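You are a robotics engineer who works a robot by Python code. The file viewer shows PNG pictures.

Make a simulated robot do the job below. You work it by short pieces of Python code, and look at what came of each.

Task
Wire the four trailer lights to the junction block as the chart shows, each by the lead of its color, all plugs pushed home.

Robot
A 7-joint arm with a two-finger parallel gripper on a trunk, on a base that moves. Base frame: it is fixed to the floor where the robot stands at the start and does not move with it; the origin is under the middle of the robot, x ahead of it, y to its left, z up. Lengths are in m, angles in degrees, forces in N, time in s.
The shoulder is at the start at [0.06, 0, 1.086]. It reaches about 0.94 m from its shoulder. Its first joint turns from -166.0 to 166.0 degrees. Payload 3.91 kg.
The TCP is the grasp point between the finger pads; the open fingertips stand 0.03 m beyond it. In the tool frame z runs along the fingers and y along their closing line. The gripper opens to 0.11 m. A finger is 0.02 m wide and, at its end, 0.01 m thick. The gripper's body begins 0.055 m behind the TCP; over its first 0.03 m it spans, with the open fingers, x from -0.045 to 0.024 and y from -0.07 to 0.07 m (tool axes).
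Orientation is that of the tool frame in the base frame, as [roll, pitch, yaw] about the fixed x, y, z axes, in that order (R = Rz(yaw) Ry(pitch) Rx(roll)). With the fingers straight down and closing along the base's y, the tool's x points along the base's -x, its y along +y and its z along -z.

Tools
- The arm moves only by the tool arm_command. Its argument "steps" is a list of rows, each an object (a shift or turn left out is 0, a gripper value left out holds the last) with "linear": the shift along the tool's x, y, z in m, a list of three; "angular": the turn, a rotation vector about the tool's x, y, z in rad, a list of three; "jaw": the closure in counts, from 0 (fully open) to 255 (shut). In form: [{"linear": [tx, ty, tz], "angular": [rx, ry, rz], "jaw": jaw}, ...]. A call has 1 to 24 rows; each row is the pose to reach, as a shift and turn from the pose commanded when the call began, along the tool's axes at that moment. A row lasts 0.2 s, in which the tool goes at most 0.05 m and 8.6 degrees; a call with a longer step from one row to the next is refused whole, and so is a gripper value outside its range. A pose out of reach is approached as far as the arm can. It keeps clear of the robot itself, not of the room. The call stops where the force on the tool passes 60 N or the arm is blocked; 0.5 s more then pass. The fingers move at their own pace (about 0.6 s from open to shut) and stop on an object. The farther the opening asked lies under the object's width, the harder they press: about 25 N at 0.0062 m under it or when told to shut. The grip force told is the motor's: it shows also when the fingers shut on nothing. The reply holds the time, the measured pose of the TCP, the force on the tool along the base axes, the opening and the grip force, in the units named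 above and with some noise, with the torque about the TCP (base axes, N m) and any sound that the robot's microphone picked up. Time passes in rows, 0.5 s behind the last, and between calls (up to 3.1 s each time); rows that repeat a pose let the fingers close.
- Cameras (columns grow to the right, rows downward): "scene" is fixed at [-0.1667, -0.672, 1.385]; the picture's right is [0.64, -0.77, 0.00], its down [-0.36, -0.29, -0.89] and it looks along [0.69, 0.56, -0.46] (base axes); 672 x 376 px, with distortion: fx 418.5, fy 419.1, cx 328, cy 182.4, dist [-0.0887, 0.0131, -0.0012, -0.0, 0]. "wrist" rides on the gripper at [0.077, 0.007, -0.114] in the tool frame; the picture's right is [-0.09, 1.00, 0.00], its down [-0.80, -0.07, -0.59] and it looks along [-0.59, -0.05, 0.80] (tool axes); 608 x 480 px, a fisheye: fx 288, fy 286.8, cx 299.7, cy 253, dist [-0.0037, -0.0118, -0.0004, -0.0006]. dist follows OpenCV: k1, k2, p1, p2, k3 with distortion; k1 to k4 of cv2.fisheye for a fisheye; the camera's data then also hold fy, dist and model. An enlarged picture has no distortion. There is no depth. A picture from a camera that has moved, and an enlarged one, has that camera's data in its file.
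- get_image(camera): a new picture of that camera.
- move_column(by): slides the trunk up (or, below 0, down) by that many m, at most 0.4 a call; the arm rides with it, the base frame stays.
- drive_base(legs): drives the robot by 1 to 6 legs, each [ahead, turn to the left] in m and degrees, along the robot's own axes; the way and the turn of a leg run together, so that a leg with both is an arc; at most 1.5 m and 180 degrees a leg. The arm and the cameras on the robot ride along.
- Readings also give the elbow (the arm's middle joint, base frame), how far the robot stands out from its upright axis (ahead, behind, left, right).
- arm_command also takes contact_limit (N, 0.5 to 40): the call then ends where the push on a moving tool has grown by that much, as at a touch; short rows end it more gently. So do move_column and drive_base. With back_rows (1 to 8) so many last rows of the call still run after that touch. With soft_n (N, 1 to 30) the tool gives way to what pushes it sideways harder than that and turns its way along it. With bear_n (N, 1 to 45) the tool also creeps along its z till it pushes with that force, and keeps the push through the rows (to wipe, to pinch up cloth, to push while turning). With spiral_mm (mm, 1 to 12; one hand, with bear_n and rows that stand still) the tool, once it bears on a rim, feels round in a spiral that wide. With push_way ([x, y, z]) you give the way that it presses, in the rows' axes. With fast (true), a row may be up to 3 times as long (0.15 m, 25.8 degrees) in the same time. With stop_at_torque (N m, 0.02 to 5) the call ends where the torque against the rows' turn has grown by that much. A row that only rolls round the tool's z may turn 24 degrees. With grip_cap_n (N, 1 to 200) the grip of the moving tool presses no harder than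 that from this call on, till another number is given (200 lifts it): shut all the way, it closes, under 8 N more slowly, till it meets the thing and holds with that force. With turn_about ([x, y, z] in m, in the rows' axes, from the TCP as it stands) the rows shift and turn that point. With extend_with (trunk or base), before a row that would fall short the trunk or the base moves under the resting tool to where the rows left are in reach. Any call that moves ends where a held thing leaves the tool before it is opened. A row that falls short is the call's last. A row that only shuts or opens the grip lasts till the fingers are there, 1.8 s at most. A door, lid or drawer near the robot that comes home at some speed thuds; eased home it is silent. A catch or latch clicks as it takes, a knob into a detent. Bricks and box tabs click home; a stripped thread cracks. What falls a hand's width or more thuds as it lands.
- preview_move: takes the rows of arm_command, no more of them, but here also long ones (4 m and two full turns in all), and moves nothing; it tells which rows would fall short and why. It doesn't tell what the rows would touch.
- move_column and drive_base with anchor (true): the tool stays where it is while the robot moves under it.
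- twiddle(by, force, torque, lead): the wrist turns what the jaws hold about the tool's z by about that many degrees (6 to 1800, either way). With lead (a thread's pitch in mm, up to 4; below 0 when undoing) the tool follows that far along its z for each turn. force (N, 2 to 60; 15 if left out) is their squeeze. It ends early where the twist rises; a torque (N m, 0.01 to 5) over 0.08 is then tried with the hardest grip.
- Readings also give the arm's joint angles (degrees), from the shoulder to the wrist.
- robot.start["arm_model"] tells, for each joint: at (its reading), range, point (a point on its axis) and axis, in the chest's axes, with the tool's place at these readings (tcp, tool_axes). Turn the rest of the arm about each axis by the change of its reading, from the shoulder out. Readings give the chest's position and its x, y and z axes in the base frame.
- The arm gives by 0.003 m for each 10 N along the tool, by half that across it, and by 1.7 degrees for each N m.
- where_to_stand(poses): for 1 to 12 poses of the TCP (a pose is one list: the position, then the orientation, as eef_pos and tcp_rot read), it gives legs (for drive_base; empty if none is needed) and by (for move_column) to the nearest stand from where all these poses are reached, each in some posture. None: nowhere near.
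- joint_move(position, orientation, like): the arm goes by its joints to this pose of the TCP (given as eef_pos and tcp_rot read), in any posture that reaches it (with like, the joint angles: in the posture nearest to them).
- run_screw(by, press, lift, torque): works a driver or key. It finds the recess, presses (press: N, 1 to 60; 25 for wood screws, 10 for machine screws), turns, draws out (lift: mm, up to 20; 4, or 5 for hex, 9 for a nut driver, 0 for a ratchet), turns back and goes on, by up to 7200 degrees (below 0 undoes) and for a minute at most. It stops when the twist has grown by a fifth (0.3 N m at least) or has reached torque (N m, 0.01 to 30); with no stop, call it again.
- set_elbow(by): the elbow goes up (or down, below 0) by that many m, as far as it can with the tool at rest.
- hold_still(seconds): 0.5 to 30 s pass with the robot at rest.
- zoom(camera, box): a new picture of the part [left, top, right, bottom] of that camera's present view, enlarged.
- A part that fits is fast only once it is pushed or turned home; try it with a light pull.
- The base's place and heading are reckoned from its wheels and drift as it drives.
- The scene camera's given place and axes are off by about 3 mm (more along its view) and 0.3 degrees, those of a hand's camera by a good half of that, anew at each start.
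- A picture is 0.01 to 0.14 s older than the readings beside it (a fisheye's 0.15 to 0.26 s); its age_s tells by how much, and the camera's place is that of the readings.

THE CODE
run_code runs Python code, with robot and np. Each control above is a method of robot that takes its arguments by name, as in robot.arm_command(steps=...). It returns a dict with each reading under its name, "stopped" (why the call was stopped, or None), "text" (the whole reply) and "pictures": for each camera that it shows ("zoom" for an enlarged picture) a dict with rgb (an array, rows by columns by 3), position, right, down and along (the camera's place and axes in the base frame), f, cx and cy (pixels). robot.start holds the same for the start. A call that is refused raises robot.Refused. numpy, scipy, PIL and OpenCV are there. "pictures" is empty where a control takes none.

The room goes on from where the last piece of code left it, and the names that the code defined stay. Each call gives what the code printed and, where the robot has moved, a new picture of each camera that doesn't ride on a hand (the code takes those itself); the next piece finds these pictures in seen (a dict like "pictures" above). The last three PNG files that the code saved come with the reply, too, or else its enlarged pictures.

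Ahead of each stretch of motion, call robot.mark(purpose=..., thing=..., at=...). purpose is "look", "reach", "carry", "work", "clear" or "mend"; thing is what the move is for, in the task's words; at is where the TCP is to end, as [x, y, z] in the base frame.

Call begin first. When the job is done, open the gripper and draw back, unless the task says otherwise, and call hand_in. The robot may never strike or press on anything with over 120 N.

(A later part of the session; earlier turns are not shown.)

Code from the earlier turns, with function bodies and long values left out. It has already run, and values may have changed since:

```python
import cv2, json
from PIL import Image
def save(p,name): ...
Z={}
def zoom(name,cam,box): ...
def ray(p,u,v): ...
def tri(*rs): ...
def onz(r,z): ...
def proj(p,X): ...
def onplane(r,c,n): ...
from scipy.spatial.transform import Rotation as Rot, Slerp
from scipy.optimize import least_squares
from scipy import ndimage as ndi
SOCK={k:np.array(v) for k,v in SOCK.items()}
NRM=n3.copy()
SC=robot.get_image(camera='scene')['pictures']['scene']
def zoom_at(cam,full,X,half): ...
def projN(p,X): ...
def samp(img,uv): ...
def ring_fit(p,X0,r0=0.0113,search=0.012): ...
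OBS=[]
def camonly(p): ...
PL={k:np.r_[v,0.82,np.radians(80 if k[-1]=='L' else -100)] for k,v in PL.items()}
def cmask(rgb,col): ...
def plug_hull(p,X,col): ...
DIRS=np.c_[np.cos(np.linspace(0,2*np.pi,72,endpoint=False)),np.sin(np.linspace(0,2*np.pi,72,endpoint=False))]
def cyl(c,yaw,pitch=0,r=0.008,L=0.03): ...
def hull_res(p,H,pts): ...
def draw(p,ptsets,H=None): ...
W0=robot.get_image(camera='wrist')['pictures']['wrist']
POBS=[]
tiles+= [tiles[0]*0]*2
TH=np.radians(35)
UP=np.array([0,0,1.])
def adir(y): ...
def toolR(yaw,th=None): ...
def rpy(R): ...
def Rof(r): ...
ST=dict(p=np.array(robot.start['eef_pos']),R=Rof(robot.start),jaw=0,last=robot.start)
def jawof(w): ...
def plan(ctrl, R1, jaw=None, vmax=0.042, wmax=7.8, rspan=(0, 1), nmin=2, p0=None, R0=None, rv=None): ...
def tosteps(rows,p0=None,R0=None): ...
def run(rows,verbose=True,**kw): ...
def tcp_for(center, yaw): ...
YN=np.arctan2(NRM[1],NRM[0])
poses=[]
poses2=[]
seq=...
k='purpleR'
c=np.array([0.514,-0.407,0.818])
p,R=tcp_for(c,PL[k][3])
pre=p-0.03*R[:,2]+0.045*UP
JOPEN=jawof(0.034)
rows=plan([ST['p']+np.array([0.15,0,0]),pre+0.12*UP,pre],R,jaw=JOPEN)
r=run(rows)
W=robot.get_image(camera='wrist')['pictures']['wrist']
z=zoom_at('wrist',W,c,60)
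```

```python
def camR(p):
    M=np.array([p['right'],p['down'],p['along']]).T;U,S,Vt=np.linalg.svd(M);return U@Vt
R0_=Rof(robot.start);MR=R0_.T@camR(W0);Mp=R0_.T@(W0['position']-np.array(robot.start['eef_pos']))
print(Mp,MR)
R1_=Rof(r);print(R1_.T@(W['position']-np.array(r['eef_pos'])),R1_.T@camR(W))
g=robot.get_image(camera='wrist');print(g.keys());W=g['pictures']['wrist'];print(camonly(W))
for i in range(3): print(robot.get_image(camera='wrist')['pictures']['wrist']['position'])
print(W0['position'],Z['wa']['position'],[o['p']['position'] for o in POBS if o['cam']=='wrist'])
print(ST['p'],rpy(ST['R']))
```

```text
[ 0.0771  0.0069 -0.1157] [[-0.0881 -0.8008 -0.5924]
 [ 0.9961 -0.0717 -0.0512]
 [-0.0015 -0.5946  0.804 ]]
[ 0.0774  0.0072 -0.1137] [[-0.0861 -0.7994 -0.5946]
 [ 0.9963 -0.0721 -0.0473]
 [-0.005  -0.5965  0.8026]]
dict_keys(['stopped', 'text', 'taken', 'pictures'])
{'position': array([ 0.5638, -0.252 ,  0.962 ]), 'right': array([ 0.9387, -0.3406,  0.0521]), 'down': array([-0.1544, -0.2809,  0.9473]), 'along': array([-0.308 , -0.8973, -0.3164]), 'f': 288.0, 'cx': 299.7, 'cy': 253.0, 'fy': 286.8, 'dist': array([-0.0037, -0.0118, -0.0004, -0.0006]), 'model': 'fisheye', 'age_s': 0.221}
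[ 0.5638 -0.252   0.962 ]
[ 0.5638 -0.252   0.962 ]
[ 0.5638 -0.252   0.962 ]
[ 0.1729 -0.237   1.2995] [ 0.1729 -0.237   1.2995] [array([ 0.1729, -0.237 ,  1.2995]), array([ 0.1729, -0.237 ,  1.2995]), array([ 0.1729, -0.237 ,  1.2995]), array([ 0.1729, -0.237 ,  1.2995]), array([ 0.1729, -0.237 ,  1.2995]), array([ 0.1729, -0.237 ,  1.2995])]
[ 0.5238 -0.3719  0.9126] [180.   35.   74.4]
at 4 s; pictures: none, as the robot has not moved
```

```python
RP,LP=0.0065,0.028
def vis_dirs(p,c,yaw,pitch=0):
    pts=cyl(c,yaw,pitch,RP,LP);idx=(projN(p,pts)@DIRS.T).argmax(0);a=np.array([np.cos(yaw)*np.cos(pitch),np.sin(yaw)*np.cos(pitch),np.sin(pitch)]);ok=[]
    for i in idx:
        d=p['position']-pts[i];d/=np.linalg.norm(d);q=pts[i]+np.linspace(0.001,0.06,60)[:,None]*d-c
        s=q@a;rr=np.linalg.norm(q-s[:,None]*a,axis=1)
        ok.append(not(((s<-LP/2)&(rr<0.0052))|((s>LP/2)&(s<LP/2+0.011)&(rr<0.0035))).any())
    return np.array(ok)
VIEW=[0]
for o in POBS: o['view']=0;o['vis']=vis_dirs(o['p'],PL[o['name']][:3],PL[o['name']][3])
def add_plug(W,k,half=45,col=None):
    z=zoom_at('wrist',W,PL[k][:3],half);H=plug_hull(z,PL[k][:3],col or k.rstrip('2')[:-1])
    POBS.append(dict(cam='wrist',name=k,p=camonly(z),H=H,view=VIEW[0],vis=vis_dirs(z,PL[k][:3],PL[k][3])));return draw(z,[],H)
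def add_ring(W,k,half=40):
    z=zoom_at('wrist',W,SOCK[k],half);f=ring_fit(z,SOCK[k],0.011);print(k,f)
    if f['score']>0.6: OBS.append(dict(cam='wrist',name=k,p=camonly(z),uv=f['uv'],ang=f['ang'],view=VIEW[0]))
    im=np.asarray(z['rgb'],np.uint8).copy();cv2.drawMarker(im,tuple(int(round(x)) for x in f['uv']),(255,0,0));return im
VIEW[0]=1
ims=[add_plug(W,'purpleR'),add_plug(W,'yellowR'),add_ring(W,'RIGHT')]
Image.fromarray(np.hstack(ims)).save('t.png')
SN=list(SOCK)
def pert(p,d):
    q=dict(p);Rc=camR(p);Rn=Rc@Rot.from_rotvec(d[3:6]).as_matrix()
    q['position']=p['position']+Rc@d[:3];q['right'],q['down'],q['along']=Rn.T;return q
CAL=dict(scene=np.zeros(6),wrist=np.zeros(6))
def BA(verbose=True):
    global NRM,YN
    PN=sorted({o['name'] for o in POBS});nv=VIEW[0]+1
    t0=np.cross(UP,NRM)
    x0=np.r_[CAL['scene'],CAL['wrist'],PL[PN[0]][2],YN,SOCK['LEFT']@NRM,SOCK['1']@NRM,SOCK['LEFT'][2],SOCK['1'][2],0.011,0.011,[SOCK[k]@t0 for k in SN],np.concatenate([PL[k][[0,1,3]] for k in PN]),np.zeros(6*nv)]
    def unpack(x):
        n=adir(x[13]);t=np.cross(UP,n)
        S={k:n*(x[15] if len(k)==1 else x[14])+t*x[20+i]+UP*(x[17] if len(k)==1 else x[16]) for i,k in enumerate(SN)}
        Pp={k:np.r_[x[28+3*i:30+3*i],x[12],x[30+3*i]] for i,k in enumerate(PN)}
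        return S,Pp,x[28+3*len(PN):].reshape(-1,6)
    def res(x,show=False):
        S,Pp,V=unpack(x)
        out=[x[:6]/np.r_[.003,.003,.006,[np.radians(.3)]*3],x[6:12]/np.r_[.0017,.0017,.003,[np.radians(.17)]*3],(V/np.r_[[.0007]*3,[np.radians(.1)]*3]).ravel(),[(x[14]-x[15])/0.003,(x[16]-x[17])/0.001,(x[18]-x[19])/0.0003]]
        cam=lambda o: pert(o['p'],x[:6] if o['cam']=='scene' else x[6:12]+V[o['view']])
        for o in OBS:
            p=cam(o);X=S[o['name']];d=np.linalg.norm(X-p['position']);ro,rd=ray(p,*o['uv'])
            e=np.r_[np.cross(X-ro,rd)/0.0003,(o['ang']*d-(x[19] if len(o['name'])==1 else x[18]))/0.00012];out.append(e)
            if show and (o['cam']=='wrist' and o['view']>=VIEW[0]-1): print('  ',o['cam'],o.get('view'),o['name'],e.round(1))
        for o in POBS:
            q=Pp[o['name']];e=hull_res(cam(o),o['H'],cyl(q[:3],q[3],0,RP,LP))[o['vis']];out.append(e/1.5)
            if show and (o['cam']=='wrist' and o['view']>=VIEW[0]-1): print('  ',o['cam'],o['view'],o['name'],round(np.sqrt((e**2).mean()),2))
        return np.concatenate(out)
    f=least_squares(res,x0,x_scale=1e-3,loss='soft_l1',f_scale=2,max_nfev=15);x=f.x
    S,Pp,V=unpack(x);SOCK.update(S);PL.update(Pp);YN=x[13];NRM=adir(YN);CAL['scene']=x[:6];CAL['wrist']=x[6:12];CAL['V']=V
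    sd=np.sqrt(np.diag(np.linalg.inv(f.jac.T@f.jac)))
    if verbose:
        res(x,True);print('cost',f.cost,'scene',x[:3]*1e3,np.degrees(x[3:6]),'wrist',x[6:9]*1e3,np.degrees(x[9:12]));print('zplug,yn,dL,dJ,zL,zJ,r',x[12:20],'sd',sd[12:20]);print('V',V[-2:]*1e3)
BA();print(PL,SOCK)
```

```text
RIGHT {'C': array([ 0.6728, -0.5392,  0.8568]), 'r': np.float64(0.011542444393700117), 'uv': array([224.7874, 399.7599]), 'score': 0.5184396505355835, 'res': 0.0001254566534173232, 'ang': np.float64(0.03554522430790003)}
   wrist 0 brownL 0.45
   wrist 0 yellowL 0.22
   wrist 0 greenL 0.17
   wrist 0 brownR 0.25
   wrist 0 yellowR 0.22
   wrist 0 purpleR 0.25
   wrist 1 purpleR 0.3
   wrist 1 yellowR 0.33
cost 14.466241432686243 scene [-0.1276 -1.6935 -1.8525] [0.3286 0.0415 0.0775] wrist [ 1.08   -0.9999  0.2626] [ 0.0498  0.1078 -0.0535]
zplug,yn,dL,dJ,zL,zJ,r [ 0.8264 -0.1795  0.5056  0.5056  1.0232  1.0232  0.0075  0.0077] sd [0.002  0.0039 0.6929 0.6929 0.4586 0.4585 0.0094 0.0097]
V [[ 0.0256 -0.2022  0.0207  0.7479 -0.0698  0.8947]
 [ 0.1497  0.0375 -0.0064 -0.437   0.7045 -1.2606]]
{'brownL': array([0.5046, 0.4084, 0.8264, 1.3644]), 'yellowL': array([0.5134, 0.2447, 0.8264, 1.3682]), 'greenL': array([0.5383, 0.1376, 0.8264, 1.3815]), 'purpleL': array([0.6943, 0.2463, 0.8264, 1.2739]), 'brownR': array([ 0.3841, -0.2576,  0.8264, -1.7557]), 'yellowR': array([ 0.3924, -0.4211,  0.8264, -1.7545]), 'greenR': array([ 0.4244, -0.5288,  0.8264, -1.7525]), 'purpleR': array([ 0.5104, -0.4043,  0.8264, -1.851 ])} {'LEFT': array([ 0.5119, -0.0109,  1.0232]), 'MARKER': array([ 0.4883, -0.1407,  1.0232]), '1': array([ 0.4696, -0.2437,  1.0232]), '2': array([ 0.4639, -0.2751,  1.0232]), '3': array([ 0.4582, -0.3066,  1.0232]), '4': array([ 0.4525, -0.3378,  1.0232]), 'BACKUP': array([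 0.4339, -0.4407,  1.0232]), 'RIGHT': array([ 0.4104, -0.5702,  1.0232])}
at 4 s; pictures: t.png
```

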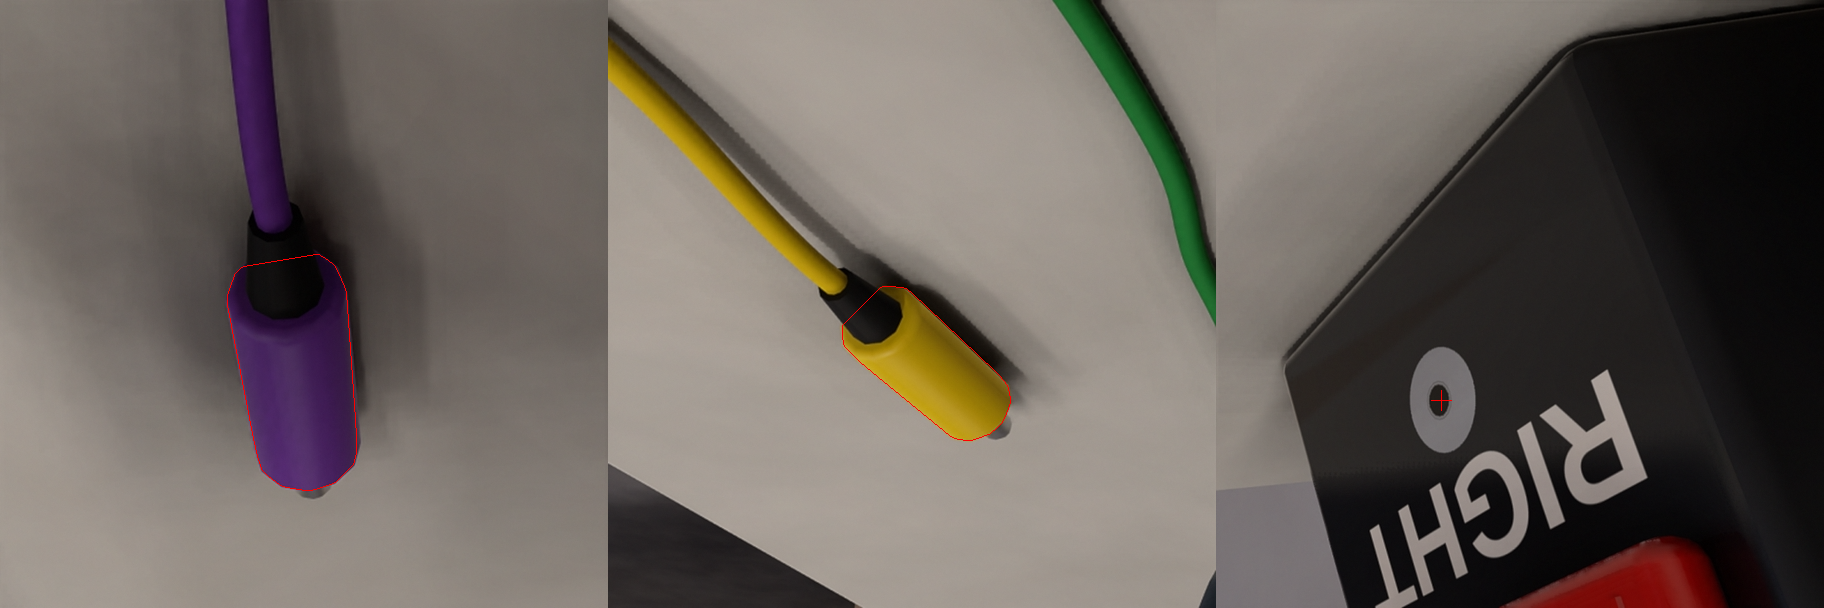

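```python
o_=SC['position']
for k in SOCK: SOCK[k]=o_+(SOCK[k]-o_)*(0.856-o_[2])/(SOCK[k][2]-o_[2])
def add_ring(W,k,half=40,search=0.012):
    z=zoom_at('wrist',W,SOCK[k],half);f=ring_fit(z,SOCK[k],0.011,search);print(k,'off mm',(f['C']-SOCK[k])*1e3,'r',round(f['r']*1e3,2),'score',round(f['score'],2),'res',round(f['res']*1e3,3))
    if f['score']>0.75: OBS.append(dict(cam='wrist',name=k,p=camonly(z),uv=f['uv'],ang=f['ang'],view=VIEW[0]))
    im=np.asarray(z['rgb'],np.uint8).copy();cv2.drawMarker(im,tuple(int(round(x)) for x in f['uv']),(255,0,0));return im
im=add_ring(W,'RIGHT',search=0.03);Image.fromarray(im).save('t.png')
BA();print(PL,SOCK)
```

```text
RIGHT off mm [ -3.3231 -18.3177   0.0504] r 11.57 score 0.88 res 0.066
   wrist 1 RIGHT [-0.1 -0.1  0.1  0.1]
   wrist 0 brownL 0.45
   wrist 0 yellowL 0.22
   wrist 0 greenL 0.18
   wrist 0 brownR 0.26
   wrist 0 yellowR 0.23
   wrist 0 purpleR 0.25
   wrist 1 purpleR 0.28
   wrist 1 yellowR 0.32
cost 15.052501375050415 scene [-0.2589 -1.8266 -1.7632] [0.332  0.031  0.0165] wrist [ 1.2421 -1.074   0.3734] [ 0.0407  0.1013 -0.1064]
zplug,yn,dL,dJ,zL,zJ,r [ 0.8267 -0.178   0.7512  0.7511  0.8608  0.8609  0.0109  0.0111] sd [0.002  0.0031 0.0019 0.0023 0.0021 0.0023 0.0001 0.0001]
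V [[ 0.045  -0.172  -0.015   0.6334  0.1726  0.8071]
 [ 0.1538 -0.003   0.0353 -0.3816  0.4168 -1.528 ]]
{'brownL': array([0.5037, 0.4078, 0.8267, 1.365 ]), 'yellowL': array([0.5127, 0.2444, 0.8267, 1.3689]), 'greenL': array([0.5378, 0.1375, 0.8267, 1.3822]), 'purpleL': array([0.6937, 0.2463, 0.8267, 1.2747]), 'brownR': array([ 0.3842, -0.2575,  0.8267, -1.7547]), 'yellowR': array([ 0.3926, -0.4209,  0.8267, -1.7572]), 'greenR': array([ 0.4248, -0.5286,  0.8267, -1.7513]), 'purpleR': array([ 0.5105, -0.404 ,  0.8267, -1.8503])} {'LEFT': array([0.8145, 0.2846, 0.8608]), 'MARKER': array([0.7807, 0.097 , 0.8608]), '1': array([ 0.7539, -0.0518,  0.8609]), '2': array([ 0.7457, -0.0972,  0.8609]), '3': array([ 0.7375, -0.1428,  0.8609]), '4': array([ 0.7294, -0.188 ,  0.8609]), 'BACKUP': array([ 0.7027, -0.3367,  0.8608]), 'RIGHT': array([ 0.669 , -0.5241,  0.8608])}
at 4 s; pictures: t.png
```

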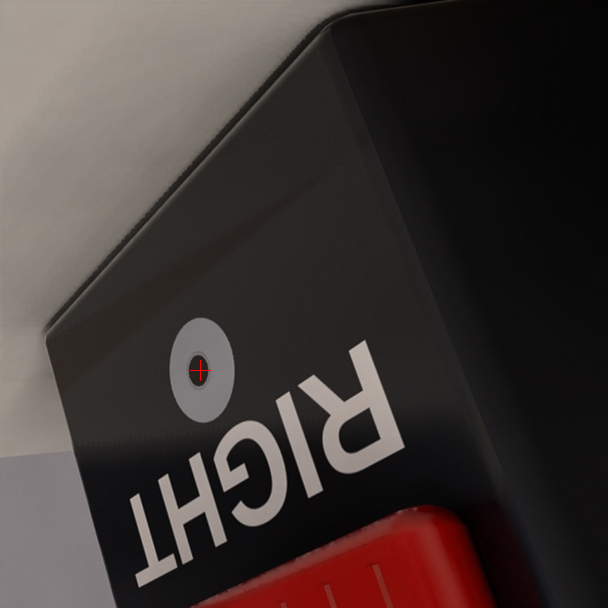

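```python
def cal(p,cam): return pert(p,CAL[cam])
def tcp_meas(): r=ST['last'];return np.array(r['eef_pos']),Rof(r)
def fingers(p,R,w):
    out=[]
    for s in(1,-1):
        out.append(np.array([p+R@np.array([x,s*(w/2+y),z]) for x in(-.01,.01) for y in(0,.01) for z in(0.0,.03)]))
    return out
pm,Rm=tcp_meas()
z1=zoom_at('wrist',W,pm+0.02*Rm[:,2],65);z2=zoom_at('scene',SC,pm+0.01*Rm[:,2],50)
Image.fromarray(draw(cal(z1,'wrist'),fingers(pm,Rm,0.034))).save('t1.png');Image.fromarray(draw(cal(z2,'scene'),fingers(pm,Rm,0.034))).save('t2.png')
z3=zoom_at('scene',SC,pm-0.06*Rm[:,2],110);save(z3,'t3.png')
```

```text
at 4 s; pictures: t1.png, t2.png, t3.png
```

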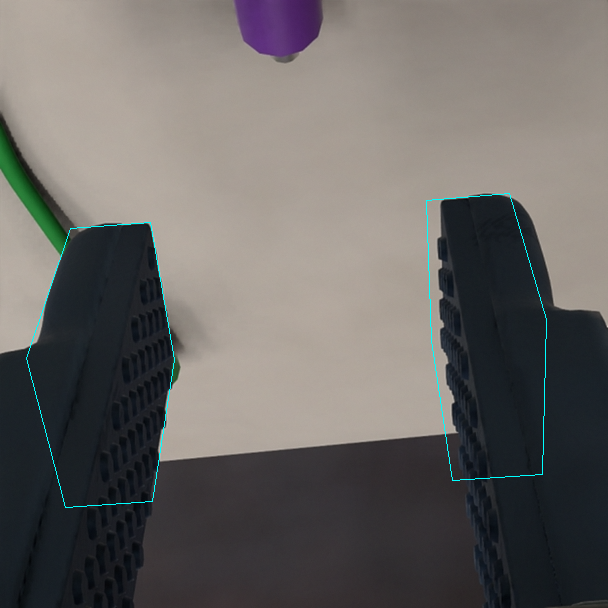

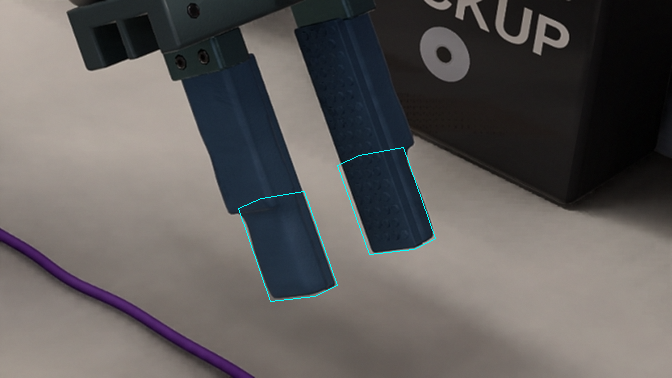

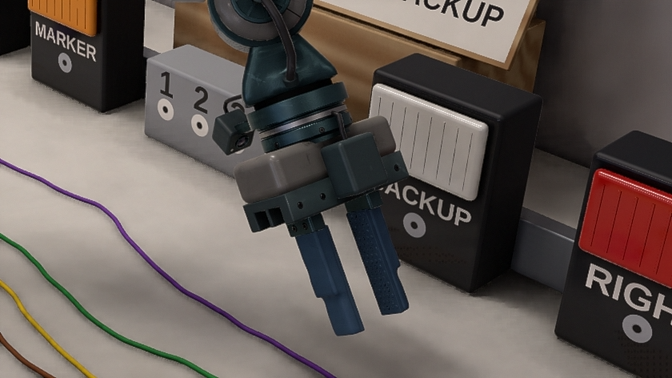

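```python
def tcp_for(center,yaw,dz=0.0003):
    R=toolR(yaw);tip=center+dz*UP
    return tip-0.03*R[:,2],R
def line(P1,n,jaw=None,R=None,p0=None):
    p0=ST['p'] if p0 is None else p0
    rows=[dict(P=p0+(P1-p0)*(i+1)/n,R=(ST['R'] if R is None else R)) for i in range(n)]
    if jaw is not None:
        for r_ in rows:r_['jaw']=jaw
    return rows
k='purpleR';p,R=tcp_for(PL[k][:3],PL[k][3]);print(p)
robot.mark(purpose='reach',thing='purple lead plug',at=p.tolist())
r=run(plan([p+0.04*UP,p+0.005*UP],R,vmax=0.025))
```

```text
[ 0.5153 -0.3874  0.8515]
t: 5.2 | eef_pos: [0.5159, -0.3884, 0.8566] | tcp_rot: [-179.9, 35.2, 74.3] | ft_force: [-0.7, 0.0, 1.4] | torque: [0.01, -0.01, -0.02] | gripper_width: 0.0341 | grip_force: 0.1 | joint angles: [-8.1, 73.3, -61.4, 91.7, 41.0, 35.2, 52.3]  | EXTRA ["joints allow a turn about the tool's z of: [130.0, -300.0]", 'chest position: [0.0008, -0.0001, 1.0855]'] | stopped None | err mm [ 0.6109 -0.9815  0.0675] deg [-0.17    0.1333  0.2543]
at 5 s; pictures: scene
```

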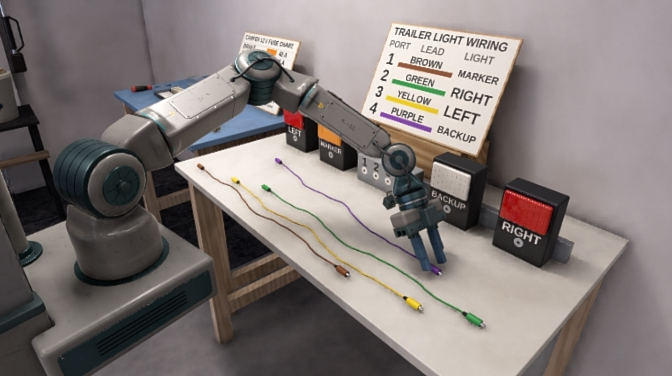

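```python
def newview():
    global W
    VIEW[0]+=1;W=robot.get_image(camera='wrist')['pictures']['wrist'];pm,Rm=tcp_meas()
    m=np.r_[Rm.T@(W['position']-pm)*1e3,np.degrees(Rot.from_matrix(Rm.T@camR(W)@MR.T).as_rotvec())];MOUNT.append(m);print('mount',m)
    return W
MOUNT=[]
newview();ims=[add_plug(W,'purpleR',60),add_ring(W,'RIGHT')]
Image.fromarray(np.hstack(ims)).save('t1.png');BA();print(PL['purpleR'],tcp_for(PL[k][:3],PL[k][3])[0])
pm,Rm=tcp_meas();z2=zoom_at('scene',SC,pm+0.02*Rm[:,2],50)
Image.fromarray(draw(cal(z2,'scene'),fingers(pm,Rm,0.034))).save('t2.png')
```

```text
mount [  76.4349    6.5729 -114.6297    0.1791    0.1232    0.0738]
RIGHT off mm [-0.5084 -2.8265 -2.6115] r 11.07 score 0.95 res 0.032
   wrist 1 RIGHT [-0.8 -0.2 -0.4  0.1]
   wrist 2 RIGHT [0.7 0.2 0.4 0.1]
   wrist 1 purpleR 0.22
   wrist 1 yellowR 0.3
   wrist 2 purpleR 0.21
cost 20.357392664732586 scene [-0.4305 -1.4766 -2.1031] [0.3108 0.014  0.0859] wrist [ 1.649  -1.0565  0.2598] [ 0.1034  0.1102 -0.0654]
zplug,yn,dL,dJ,zL,zJ,r [ 0.8256 -0.1791  0.7521  0.752   0.859   0.859   0.0109  0.0111] sd [0.0019 0.003  0.0018 0.0022 0.002  0.0022 0.0001 0.0001]
V [[-0.451  -0.6183 -0.1077  0.6917  0.2457 -4.7977]
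 [ 0.7149  0.7233  0.0976 -1.03    0.3469  1.8273]]
[ 0.5101 -0.4037  0.8256 -1.848 ] [ 0.5148 -0.3871  0.8504]
at 5 s; pictures: t1.png, t2.png
```

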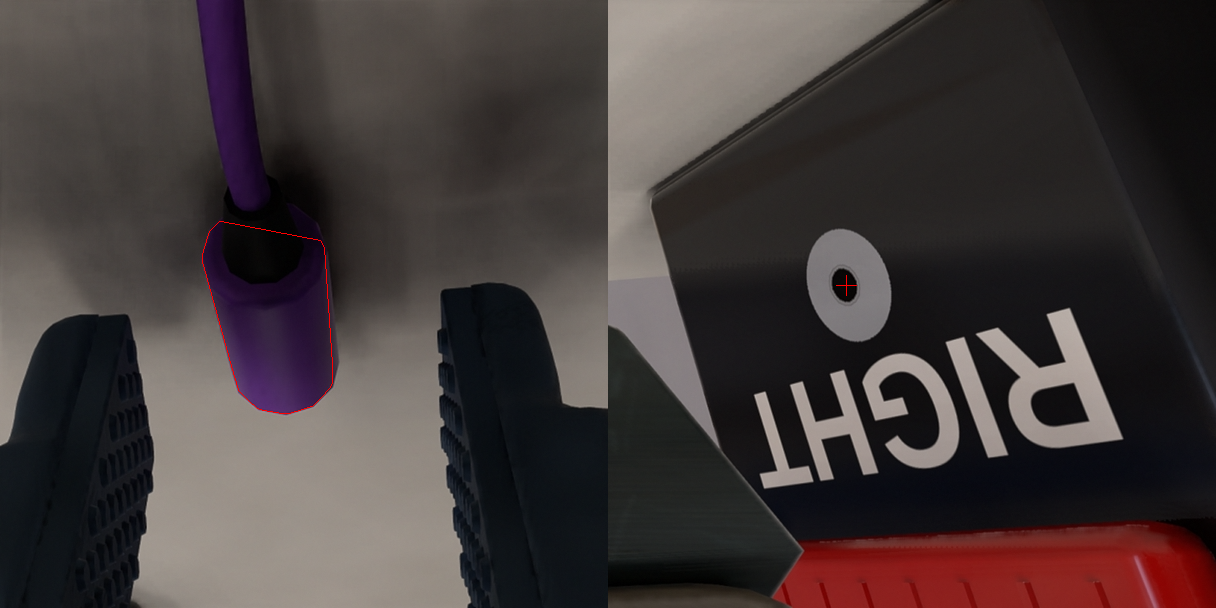

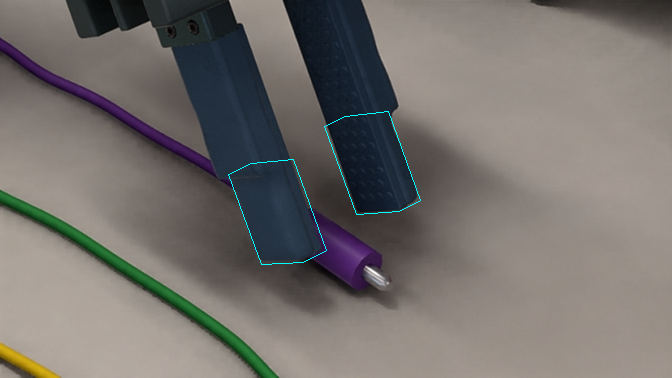

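```python
p,R=tcp_for(PL[k][:3],PL[k][3])
robot.mark(purpose='reach',thing='purple lead plug',at=p.tolist())
r=run(line(p,4,R=R),contact_limit=4)
if r['stopped']: print(r['text'])
else:
    r=run(line(ST['p'],1,jaw=255))
    W=robot.get_image(camera='wrist')['pictures']['wrist'];pm,Rm=tcp_meas()
    z1=robot.zoom(camera='wrist',box=[242,160,342,260])['pictures']['zoom'];save(z1,'t1.png');ZG=z1
    z2=zoom_at('scene',SC,pm+0.02*Rm[:,2],50);save(z2,'t2.png')
```

```text
t: 6.4 | eef_pos: [0.5131, -0.3881, 0.8503] | tcp_rot: [-179.9, 35.2, 74.3] | ft_force: [0.0, 0.2, 0.1] | torque: [0.0, 0.01, -0.03] | gripper_width: 0.0341 | grip_force: 0.0 | joint angles: [-8.0, 73.7, -60.9, 91.9, 41.3, 34.5, 52.3]  | EXTRA ["joints allow a turn about the tool's z of: [130.0, -300.0]", 'chest position: [0.0008, -0.0002, 1.0855]'] | stopped None | err mm [-1.7382 -0.982  -0.1497] deg [-0.1702  0.1332  0.1226]
t: 7.0 | eef_pos: [0.5134, -0.3881, 0.8504] | tcp_rot: [-180.0, 35.2, 74.2] | ft_force: [0.2, -0.1, 0.3] | mean force: [0.02, 0.11, 0.47] | torque: [-0.04, -0.03, -0.01] | gripper_width: 0.0123 | grip_force: 25.1 | joint angles: [-8.0, 73.7, -60.9, 91.9, 41.3, 34.5, 52.3]  | EXTRA ['grip_force: 25.1', "joints allow a turn about the tool's z of: [130.0, -300.0]", 'chest position: [0.0008, -0.0002, 1.0856]'] | stopped None | err mm [-1.4382 -0.982  -0.0497] deg [-0.1924  0.0546  0.0801]
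at 7 s; pictures: scene, t1.png, t2.png
```

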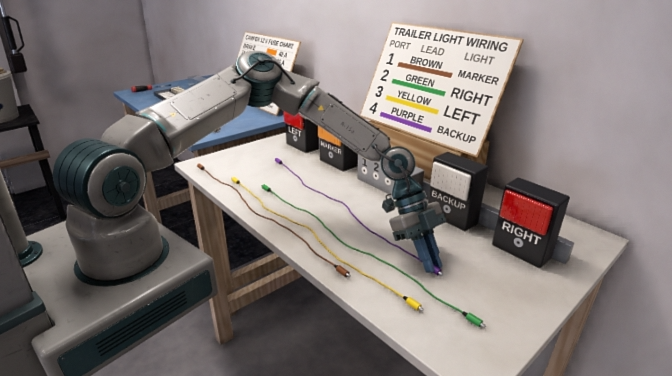

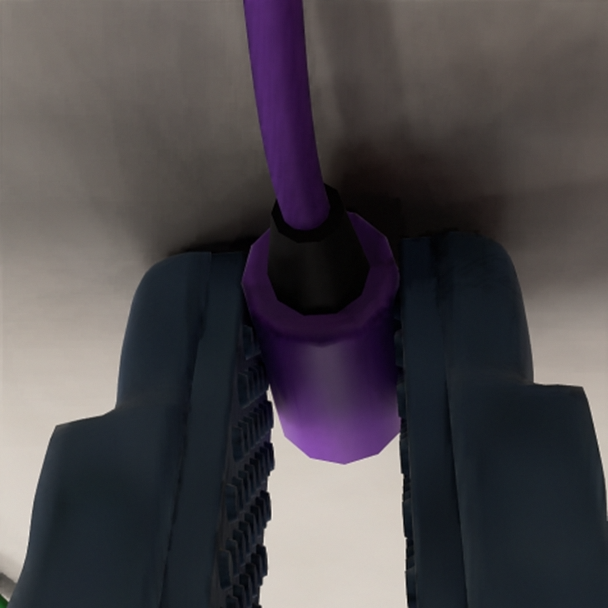

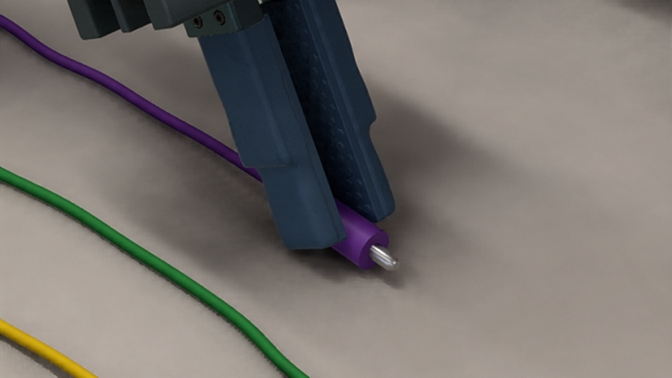

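```python
def carry(sock,thing,gap=0.046,lift=0.08,back=0.06,vmax=0.03):
    p,R=tcp_for(SOCK[sock]-gap*NRM,YN);pe,_=tcp_for(SOCK[sock]-0.014*NRM,YN)
    robot.mark(purpose='carry',thing=thing,at=p.tolist())
    rows=plan([ST['p']+lift*UP,p-back*NRM+0.03*UP,p],R,vmax=vmax,wmax=7.5,rspan=(0.04,0.95));print(len(rows))
    return run(rows)
r=carry('BACKUP','purple lead plug to BACKUP light')
```

```text
17
t: 10.8 | eef_pos: [0.6408, -0.3264, 0.8815] | tcp_rot: [-179.8, 35.0, 169.9] | ft_force: [0.1, -0.1, 0.4] | torque: [-0.01, 0.05, -0.02] | gripper_width: 0.0123 | grip_force: 24.1 | joint angles: [47.9, 51.4, 21.1, 93.2, -3.5, 5.8, -25.5]  | EXTRA ["joints allow a turn about the tool's z of: [260.0, -210.0]", 'chest position: [0.0008, -0.0004, 1.0856]'] | stopped None | err mm [-0.4636 -1.5227 -2.3377] deg [-0.1613  0.029   0.0458]
at 11 s; pictures: scene
```

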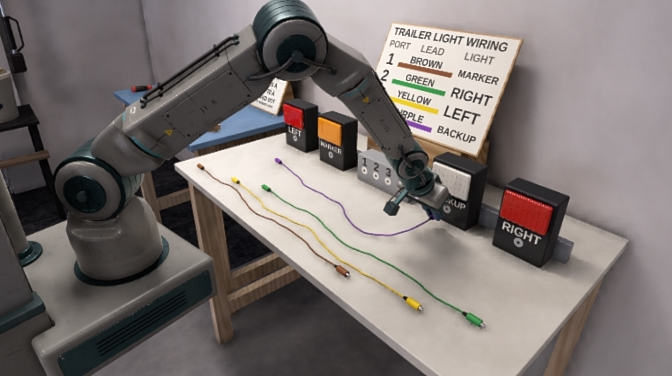

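```python
newview();save(W,'t0.png');pm,Rm=tcp_meas()
z1=robot.zoom(camera='wrist',box=[237,165,347,275])['pictures']['zoom'];save(z1,'t1.png')
z2=zoom_at('scene',SC,pm+0.04*Rm[:,2],50);save(z2,'t2.png')
print({k:proj(W,SOCK[k]).round() for k in SOCK})
```

```text
mount [  75.6257    6.1466 -115.2354    0.0442   -0.0455   -0.0742]
{'LEFT': array([657., 224.]), 'MARKER': array([629., 224.]), '1': array([582., 226.]), '2': array([559., 226.]), '3': array([529., 228.]), '4': array([492., 229.]), 'BACKUP': array([307., 240.]), 'RIGHT': array([ 96., 257.])}
at 11 s; pictures: t0.png, t1.png, t2.png
```

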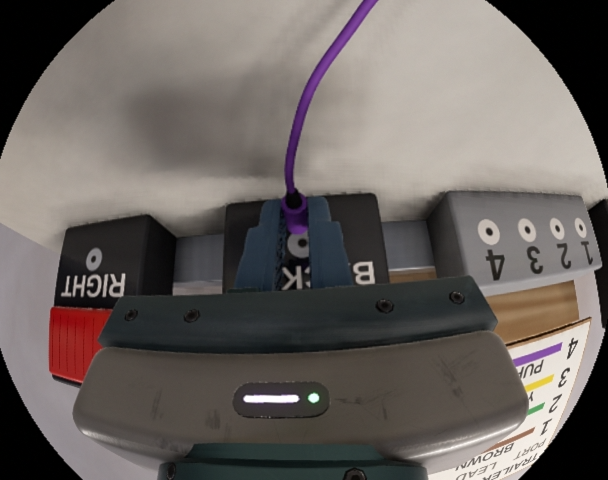

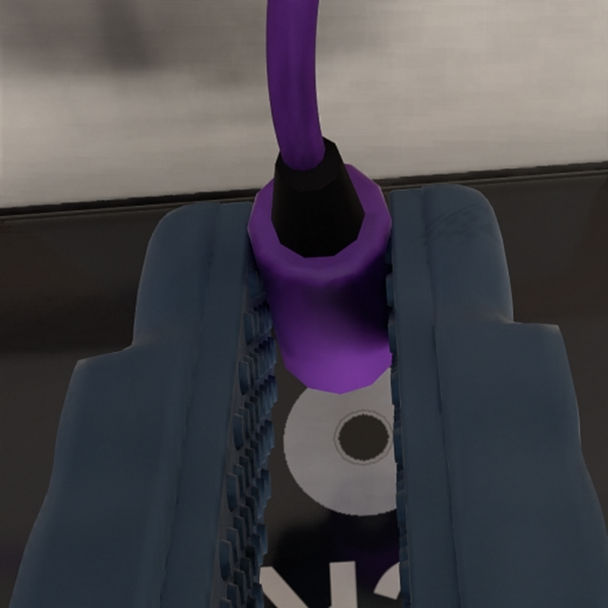

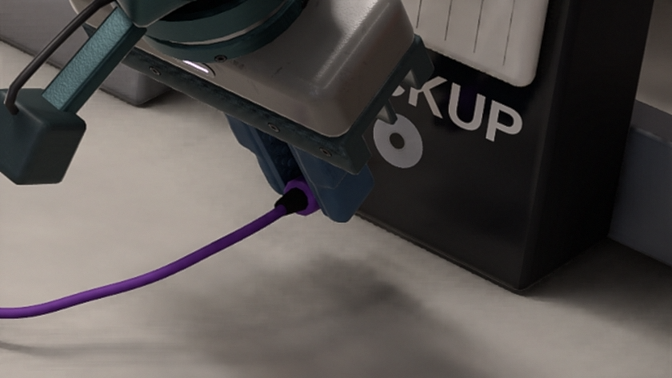

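```python
def hole_fit(p,X0,search=0.008):
    g=np.asarray(p['rgb'],float).mean(2);e1=np.cross(UP,NRM);e2=UP;r0=0.003
    s=0.0001;N=int((0.0046+search)/s);a,b=np.meshgrid(np.arange(-N,N+1)*s,np.arange(-N,N+1)*s)
    I=samp(g,projN(p,X0+a.reshape(-1,1)*e1+b.reshape(-1,1)*e2)).reshape(a.shape).astype(np.float32)
    M=int(0.0044/s);ta,tb=np.meshgrid(np.arange(-M,M+1)*s,np.arange(-M,M+1)*s);T=(np.hypot(ta,tb)>r0).astype(np.float32)
    m=cv2.matchTemplate(I,T,cv2.TM_CCOEFF_NORMED);j,i=np.unravel_index(m.argmax(),m.shape)
    C=X0+(i+M-N)*s*e1+(j+M-N)*s*e2;r=r0
    for it in range(3):
        rs=np.linspace(r*0.7,r*1.3,61);E=[]
        for t in np.linspace(0,2*np.pi,72,endpoint=False):
            pr=samp(g,projN(p,C+rs[:,None]*(np.cos(t)*e1+np.sin(t)*e2)));gr=ndi.gaussian_filter1d(pr,3,order=1)
            k=gr.argmax();w=np.clip(gr-0.5*gr[k],0,None);E.append(((w@rs)/max(w.sum(),1e-9),t,gr[k]))
        E=np.array(E);E=E[E[:,2]>0.4*np.median(E[:,2])];xy=np.c_[E[:,0]*np.cos(E[:,1]),E[:,0]*np.sin(E[:,1])]
        f=least_squares(lambda q:(np.hypot(xy[:,0]-q[0],xy[:,1]-q[1])-q[2])*1e4,[0,0,r],loss='cauchy',x_scale=1e-3)
        C=C+f.x[0]*e1+f.x[1]*e2;r=f.x[2]
    return dict(C=C,r=r,uv=projN(p,C)[0],score=float(m.max()))
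hf=hole_fit(z1,SOCK['BACKUP']);print(hf);rf=ring_fit(z1,hf['C'],0.011,0.0004);print(rf)
OBS.append(dict(cam='wrist',name='BACKUP',p=camonly(z1),uv=hf['uv'],ang=rf['ang'],view=VIEW[0]))
ims=[add_ring(W,k_,35) for k_ in('RIGHT','4','3','2')]
BA();print(SOCK)
def viewcam(z): return pert(z,CAL['wrist']+CAL['V'][VIEW[0]])
def tcp_from_cam(pc):
    # pc: corrected camera; undo the mount correction, then the nominal mount
    Rc=camR(pc)@Rot.from_rotvec(CAL['wrist'][3:]).as_matrix().T;pos=pc['position']-Rc@CAL['wrist'][:3]
    Rt=Rc@MRN.T;return pos-Rt@MPN,Rt
MPN=np.array([0.0767,0.0067,-0.1144]);MRN=Rot.from_rotvec(np.radians([0.02,0.06,-0.02])).as_matrix()@MR
def fit_held(z,pc,col,fixpitch=False):
    pt,Rt=tcp_from_cam(pc);c0=pt+0.03*Rt[:,2];a=np.sin(TH)*Rt[:,2]-np.cos(TH)*Rt[:,0];yaw=np.arctan2(a[1],a[0]);t=np.cross(UP,adir(yaw))
    zz=dict(pc);zz['rgb']=z['rgb'];H=plug_hull(zz,c0,col);vis=vis_dirs(pc,c0,yaw)
    B=np.c_[adir(yaw),t,UP]
    f=least_squares(lambda q:np.r_[hull_res(pc,H,cyl(c0+B@q[:3],yaw+q[4],q[3],RP,LP))[vis]/0.3,q[:3]/0.003,q[3]/np.radians(0.1 if fixpitch else 10),q[4]/np.radians(0.7)],np.zeros(5),x_scale=[1e-3]*3+[.02]*2,loss='soft_l1',f_scale=0.5)
    q=f.x;c=c0+B@q[:3];ax=adir(yaw+q[4])*np.cos(q[3])+UP*np.sin(q[3])
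    print('held: ahead,left,up mm',q[:3]*1e3,'pitch,yaw',np.degrees(q[3:]),'rms',round(f.fun[:-5].std()*0.3,3))
    return dict(c=c,ax=ax,tip=c+0.023*ax,q=q,yaw=yaw+q[4],im=draw(zz,[cyl(c,yaw+q[4],q[3],RP,LP)],H))
h0=fit_held(ZG,cal(ZG,'wrist'),'purple');fit_held(ZG,cal(ZG,'wrist'),'purple',True)
for fp in (True,False):
    h=fit_held(z1,viewcam(z1),'purple',fp);pc=viewcam(z1);hole=onplane(ray(pc,*hf['uv']),SOCK['BACKUP'],NRM)
    BN=np.c_[NRM,np.cross(UP,NRM),UP];print('hole - tip',BN.T@(hole-h['tip'])*1e3,'hole-c',BN.T@(hole-h['c'])*1e3,np.degrees(h['yaw']-YN))
print(tcp_from_cam(pc)[0],pm,ST['p'])
Image.fromarray(np.hstack([h0['im'],h['im']])).save('t1.png')
```

```text
{'C': array([ 0.7029, -0.3393,  0.861 ]), 'r': np.float64(0.003284299357175519), 'uv': array([363.1802, 436.946 ]), 'score': 0.8579934239387512}
{'C': array([ 0.7029, -0.3393,  0.8612]), 'r': np.float64(0.010849084377370477), 'uv': array([363.4936, 438.211 ]), 'score': 0.6786459684371948, 'res': 2.9052659200805818e-05, 'ang': np.float64(0.05306331463400387)}
RIGHT off mm [-0.4907 -2.7106  2.0191] r 10.84 score 0.97 res 0.018
4 off mm [-0.6361 -3.514   2.133 ] r 11.13 score 0.85 res 0.021
3 off mm [-0.6295 -3.4774  2.1716] r 11.14 score 0.85 res 0.022
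2 off mm [-0.6727 -3.7162  2.1415] r 11.1 score 0.86 res 0.018
   wrist 2 RIGHT [0.8 0.3 0.4 0.2]
   wrist 3 BACKUP [-0.1  0.  -0.2 -0.1]
   wrist 3 RIGHT [-0.1 -0.1  0.1 -0.2]
   wrist 3 4 [-0.   0.  -0.   0.2]
   wrist 3 3 [ 0.1 -0.1  0.1  0.2]
   wrist 3 2 [-0.   0.  -0.  -0.1]
   wrist 2 purpleR 0.22
cost 21.031593271116193 scene [-0.9076 -2.0457 -2.2767] [0.283  0.0671 0.082 ] wrist [ 2.1512 -1.1492  0.3413] [ 0.0795  0.0593 -0.0399]
zplug,yn,dL,dJ,zL,zJ,r [ 0.8256 -0.1787  0.7523  0.7518  0.8592  0.8595  0.0109  0.0111] sd [0.0018 0.0026 0.0011 0.0013 0.0018 0.0019 0.0001 0.0001]
V [[ 0.7444  0.8546  0.0988 -1.1773  0.3638  2.1074]
 [ 0.1563 -0.2575  0.0029  0.3131 -0.1875  0.3096]]
{'LEFT': array([0.816 , 0.2856, 0.8592]), 'MARKER': array([0.7821, 0.0977, 0.8592]), '1': array([ 0.7547, -0.0516,  0.8595]), '2': array([ 0.7464, -0.0971,  0.8595]), '3': array([ 0.7382, -0.1426,  0.8595]), '4': array([ 0.73  , -0.1879,  0.8595]), 'BACKUP': array([ 0.7036, -0.3368,  0.8592]), 'RIGHT': array([ 0.6697, -0.5244,  0.8592])}
held: ahead,left,up mm [-5.6266  0.6899  3.6246] pitch,yaw [-0.9676 -0.3734] rms 0.091
held: ahead,left,up mm [-4.4091  0.6079  2.9452] pitch,yaw [-0.002  -0.3293] rms 0.101
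held: ahead,left,up mm [-4.9672  0.6593  3.1413] pitch,yaw [-0.0074 -0.4113] rms 0.166
hole - tip [27.9469  0.8104 -2.1597] hole-c [50.9464  0.6623 -2.1627] -0.3688678531215029
held: ahead,left,up mm [-8.948   0.9482  5.3274] pitch,yaw [-2.9399 -0.6852] rms 0.117
hole - tip [31.9593  0.634  -3.1691] hole-c [54.9275  0.3763 -4.3488] -0.6427991037375635
[ 0.6411 -0.3268  0.8828] [ 0.6408 -0.3264  0.8815] [ 0.6413 -0.3249  0.8838]
at 11 s; pictures: t1.png
```

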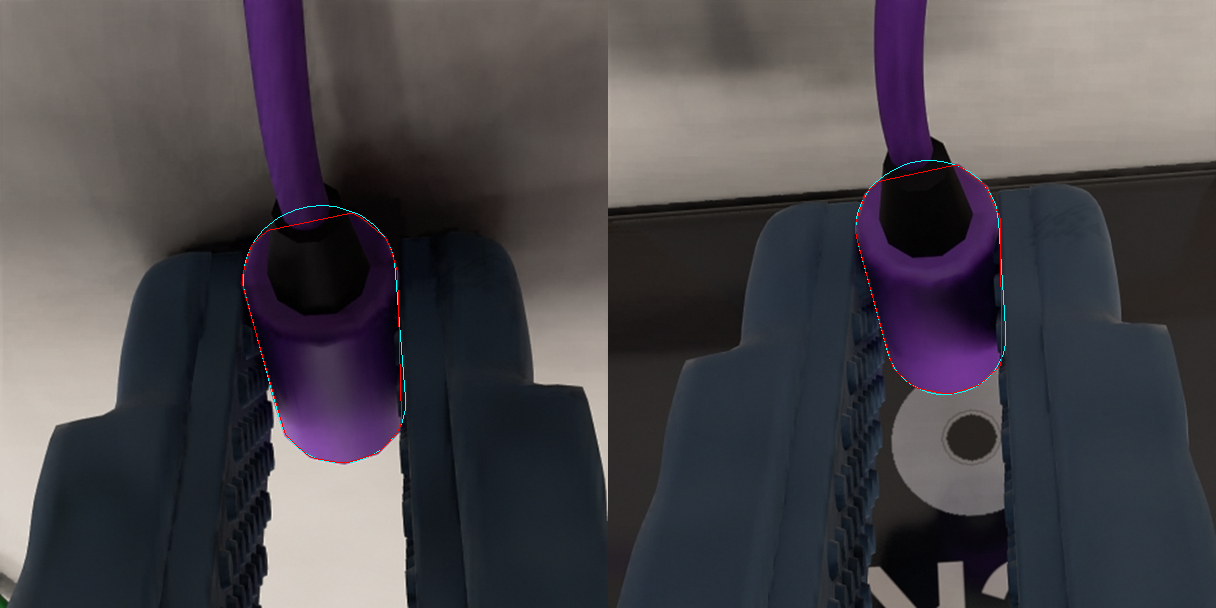

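```python
import io,contextlib
for RP,LP in [(0.0065,0.028),(0.0067,0.028),(0.0068,0.028),(0.0069,0.028),(0.0067,0.0275),(0.0067,0.027)]:
    buf=io.StringIO()
    with contextlib.redirect_stdout(buf): BA()
    L=buf.getvalue().split('\n');print(RP,LP,[l for l in L if l.startswith('cost')][0],PL['purpleR'],SOCK['BACKUP'])
    h0=fit_held(ZG,cal(ZG,'wrist'),'purple',True);print('   at grasp',h0['c'])
    pc=viewcam(z1);h=fit_held(z1,pc,'purple',True);hole=onplane(ray(pc,*hf['uv']),SOCK['BACKUP'],NRM);print('   hole - tip',BN.T@(hole-h['tip'])*1e3)
RP,LP=0.0067,0.0275
z2=zoom_at('scene',SC,h['c'],30);print(tcp_from_cam(cal(ZG,'wrist'))[0])
save(z2,'t2.png')
Image.fromarray(draw(cal(z2,'scene'),[cyl(h['c'],h['yaw'],0,RP,LP)[72:]])).save('t3.png')
```

```text
0.0065 0.028 cost 21.031593271116282 scene [-0.9076 -2.0457 -2.2767] [0.283  0.0671 0.082 ] wrist [ 2.1512 -1.1492  0.3413] [ 0.0795  0.0593 -0.0399] [ 0.5104 -0.404   0.8256 -1.8486] [ 0.7036 -0.3368  0.8592]
held: ahead,left,up mm [-4.4091  0.6079  2.9452] pitch,yaw [-0.002  -0.3293] rms 0.101
   at grasp [ 0.5116 -0.4011  0.8289]
held: ahead,left,up mm [-4.9672  0.6593  3.1413] pitch,yaw [-0.0074 -0.4113] rms 0.166
   hole - tip [27.9469  0.8104 -2.1597]
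0.0067 0.028 cost 24.777406261818925 scene [-1.5884 -1.0898 -5.0956] [0.2735 0.0578 0.0742] wrist [ 2.1649 -2.5653  0.3264] [ 0.0824  0.0767 -0.0445] [ 0.5105 -0.4042  0.8236 -1.85  ] [ 0.7043 -0.3367  0.8574]
held: ahead,left,up mm [-1.8967  0.5921  0.1663] pitch,yaw [-0.0017 -0.2619] rms 0.101
   at grasp [ 0.5109 -0.4035  0.8261]
held: ahead,left,up mm [-2.7707  0.6692  0.4863] pitch,yaw [-0.006  -0.3834] rms 0.149
   hole - tip [26.0903  0.9314 -1.1483]
0.0068 0.028 cost 29.71686168894962 scene [-1.9555 -0.5237 -6.6707] [0.265  0.052  0.0708] wrist [ 2.1632 -3.4761  0.3623] [ 0.0792  0.0863 -0.0485] [ 0.5105 -0.4042  0.8223 -1.8506] [ 0.7046 -0.3366  0.8563]
held: ahead,left,up mm [-0.771   0.5976 -1.3705] pitch,yaw [-0.0021 -0.2335] rms 0.103
   at grasp [ 0.5106 -0.4046  0.8246]
held: ahead,left,up mm [-1.6672  0.6768 -1.0403] pitch,yaw [-0.0065 -0.3562] rms 0.144
   hole - tip [25.1826  0.9872 -0.65  ]
0.0069 0.028 cost 36.59502209501677 scene [-2.3469  0.1212 -8.4188] [0.2537 0.0449 0.0677] wrist [ 2.1564 -4.5623  0.4331] [ 0.072   0.0965 -0.0542] [ 0.5105 -0.4044  0.8209 -1.8512] [ 0.7051 -0.3366  0.855 ]
held: ahead,left,up mm [  1.075   -1.306  -14.9464] pitch,yaw [-0.0458 -0.2003] rms 5.942
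   at grasp [ 0.5083 -0.4059  0.811 ]
held: ahead,left,up mm [-0.5797  0.6909 -2.7343] pitch,yaw [-0.0068 -0.3278] rms 0.14
   hole - tip [24.3181  1.0405 -0.1645]
0.0067 0.0275 cost 22.18530677360747 scene [-1.0124 -1.6771 -2.8658] [0.2961 0.0645 0.081 ] wrist [ 2.119  -1.3406  0.3016] [ 0.0804  0.0645 -0.0356] [ 0.5104 -0.404   0.8253 -1.8493] [ 0.7037 -0.3368  0.8589]
held: ahead,left,up mm [-2.2184  0.4753  1.7008] pitch,yaw [-0.0003 -0.2307] rms 0.104
   at grasp [ 0.5109 -0.4032  0.8276]
held: ahead,left,up mm [-3.1154  0.558   2.032 ] pitch,yaw [-0.0047 -0.3671] rms 0.142
   hole - tip [26.1815  0.8871 -1.2928]
0.0067 0.027 cost 24.678117291875267 scene [-0.4637 -2.1453 -0.7696] [0.315  0.07   0.0881] wrist [ 2.0588 -0.3519  0.331 ] [ 0.0728  0.0532 -0.0288] [ 0.5103 -0.4039  0.8268 -1.8485] [ 0.7032 -0.3369  0.8602]
held: ahead,left,up mm [-2.7014  0.3704  3.0654] pitch,yaw [ 0.002  -0.2359] rms 0.107
   at grasp [ 0.511  -0.4027  0.829 ]
held: ahead,left,up mm [-3.6472  0.4606  3.4185] pitch,yaw [-0.0032 -0.3597] rms 0.134
   hole - tip [26.4806  0.832  -1.5149]
[ 0.5146 -0.3886  0.8505]
at 11 s; pictures: t2.png, t3.png
```

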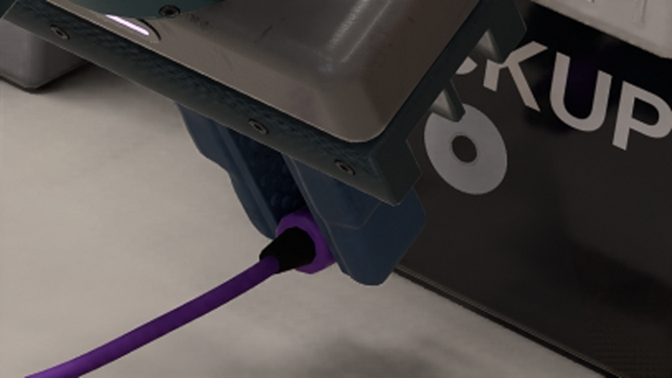

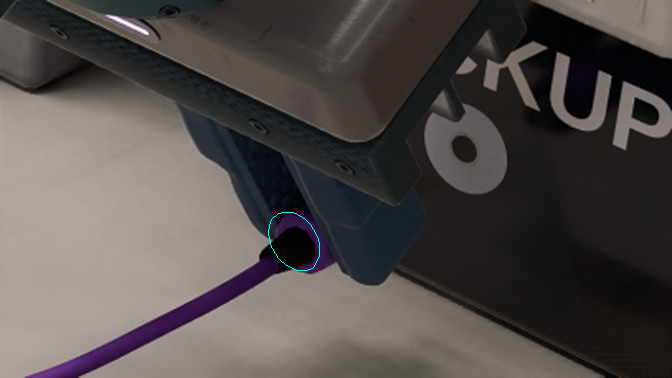

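```python
RP,LP=0.00675,0.0278
with contextlib.redirect_stdout(io.StringIO()): BA()
BN=np.c_[NRM,np.cross(UP,NRM),UP]
camA=viewcam(z1)
tgt=ST['p']+BN@np.array([0.019,0.0009,0.0])
robot.mark(purpose='carry',thing='purple lead plug to BACKUP light',at=tgt.tolist())
r=run(plan([tgt],ST['R'],vmax=0.012))
newview();pm,Rm=tcp_meas()
z1=robot.zoom(camera='wrist',box=[237,165,347,275])['pictures']['zoom'];save(z1,'t1.png')
z2=zoom_at('scene',SC,pm+0.04*Rm[:,2],40);save(z2,'t2.png')
ims=[add_ring(W,k_,35) for k_ in('RIGHT','4','3','2')]
BA();camB=viewcam(z1)
ptA=tcp_from_cam(camA);ptB=tcp_from_cam(camB)
print('moved',BN.T@(ptB[0]+0.03*ptB[1][:,2]-ptA[0]-0.03*ptA[1][:,2])*1e3)
zz=dict(camB);zz['rgb']=z1['rgb'];rf=ring_fit(zz,SOCK['BACKUP'],0.011,0.0004);print(rf,BN.T@(rf['C']-SOCK['BACKUP'])*1e3)
h=fit_held(z1,camB,'purple',True);print('hole - tip',BN.T@(rf['C']-h['tip'])*1e3)
```

```text
t: 12.1 | eef_pos: [0.6585, -0.3283, 0.885] | tcp_rot: [-179.8, 35.0, 169.9] | ft_force: [0.4, 0.0, -0.5] | torque: [0.02, 0.01, 0.03] | gripper_width: 0.0123 | grip_force: 25.1 | joint angles: [46.0, 52.8, 20.1, 89.2, -3.2, 7.9, -24.7]  | EXTRA ["joints allow a turn about the tool's z of: [260.0, -200.0]", 'chest position: [0.0008, -0.0003, 1.0855]'] | stopped None | err mm [-1.6218 -0.9372  1.1623] deg [-0.1613  0.029   0.0458]
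mount [  77.248     6.4058 -112.4657   -0.0354    0.029     0.0632]
RIGHT off mm [-0.5633 -3.1246  2.6869] r 10.98 score 0.97 res 0.019
4 off mm [-0.4981 -2.763   3.6111] r 11.12 score 0.86 res 0.015
3 off mm [-0.5603 -3.1078  3.6688] r 11.1 score 0.86 res 0.016
2 off mm [-0.6663 -3.6954  3.8491] r 11.04 score 0.87 res 0.023
   wrist 3 BACKUP [-0.1 -0.  -0.3 -0.1]
   wrist 3 RIGHT [-0.1 -0.1  0.2 -0.2]
   wrist 3 4 [-0.1  0.1 -0.1  0.2]
   wrist 3 3 [ 0.1 -0.   0.2  0.3]
   wrist 3 2 [-0.   0.1  0.2 -0. ]
   wrist 4 RIGHT [ 0.   0.1 -0.2  0.2]
   wrist 4 4 [ 0.2 -0.1  0.2  0. ]
   wrist 4 3 [ 0.   0.   0.1 -0. ]
   wrist 4 2 [ 0.  -0.1 -0.3 -0.4]
cost 25.87592681665329 scene [-1.4704 -0.894  -4.5216] [0.3012 0.0583 0.0756] wrist [ 2.0385 -2.403   0.4026] [ 0.0715  0.0917 -0.0518]
zplug,yn,dL,dJ,zL,zJ,r [ 0.824  -0.1789  0.7528  0.7522  0.8578  0.8582  0.0109  0.0111] sd [0.0019 0.0025 0.001  0.0011 0.0019 0.002  0.     0.0001]
V [[ 0.3078 -0.163   0.1174  0.1912 -0.2666  0.6526]
 [-0.0575 -0.298   0.2837  0.3051  0.4559 -1.0098]]
moved [17.9641  1.2386  0.0991]
{'C': array([ 0.7042, -0.336 ,  0.8586]), 'r': np.float64(0.01046039970161193), 'uv': array([350.7682, 393.7547]), 'score': 0.5486304759979248, 'res': 0.0003357512583411241, 'ang': np.float64(0.0554948248322077)} [0.0003 0.6398 0.7982]
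held: ahead,left,up mm [-2.2358  0.592   0.5414] pitch,yaw [-0.0038 -0.0203] rms 0.147
hole - tip [ 7.5507  0.2382 -0.0852]
at 12 s; pictures: scene, t1.png, t2.png
```

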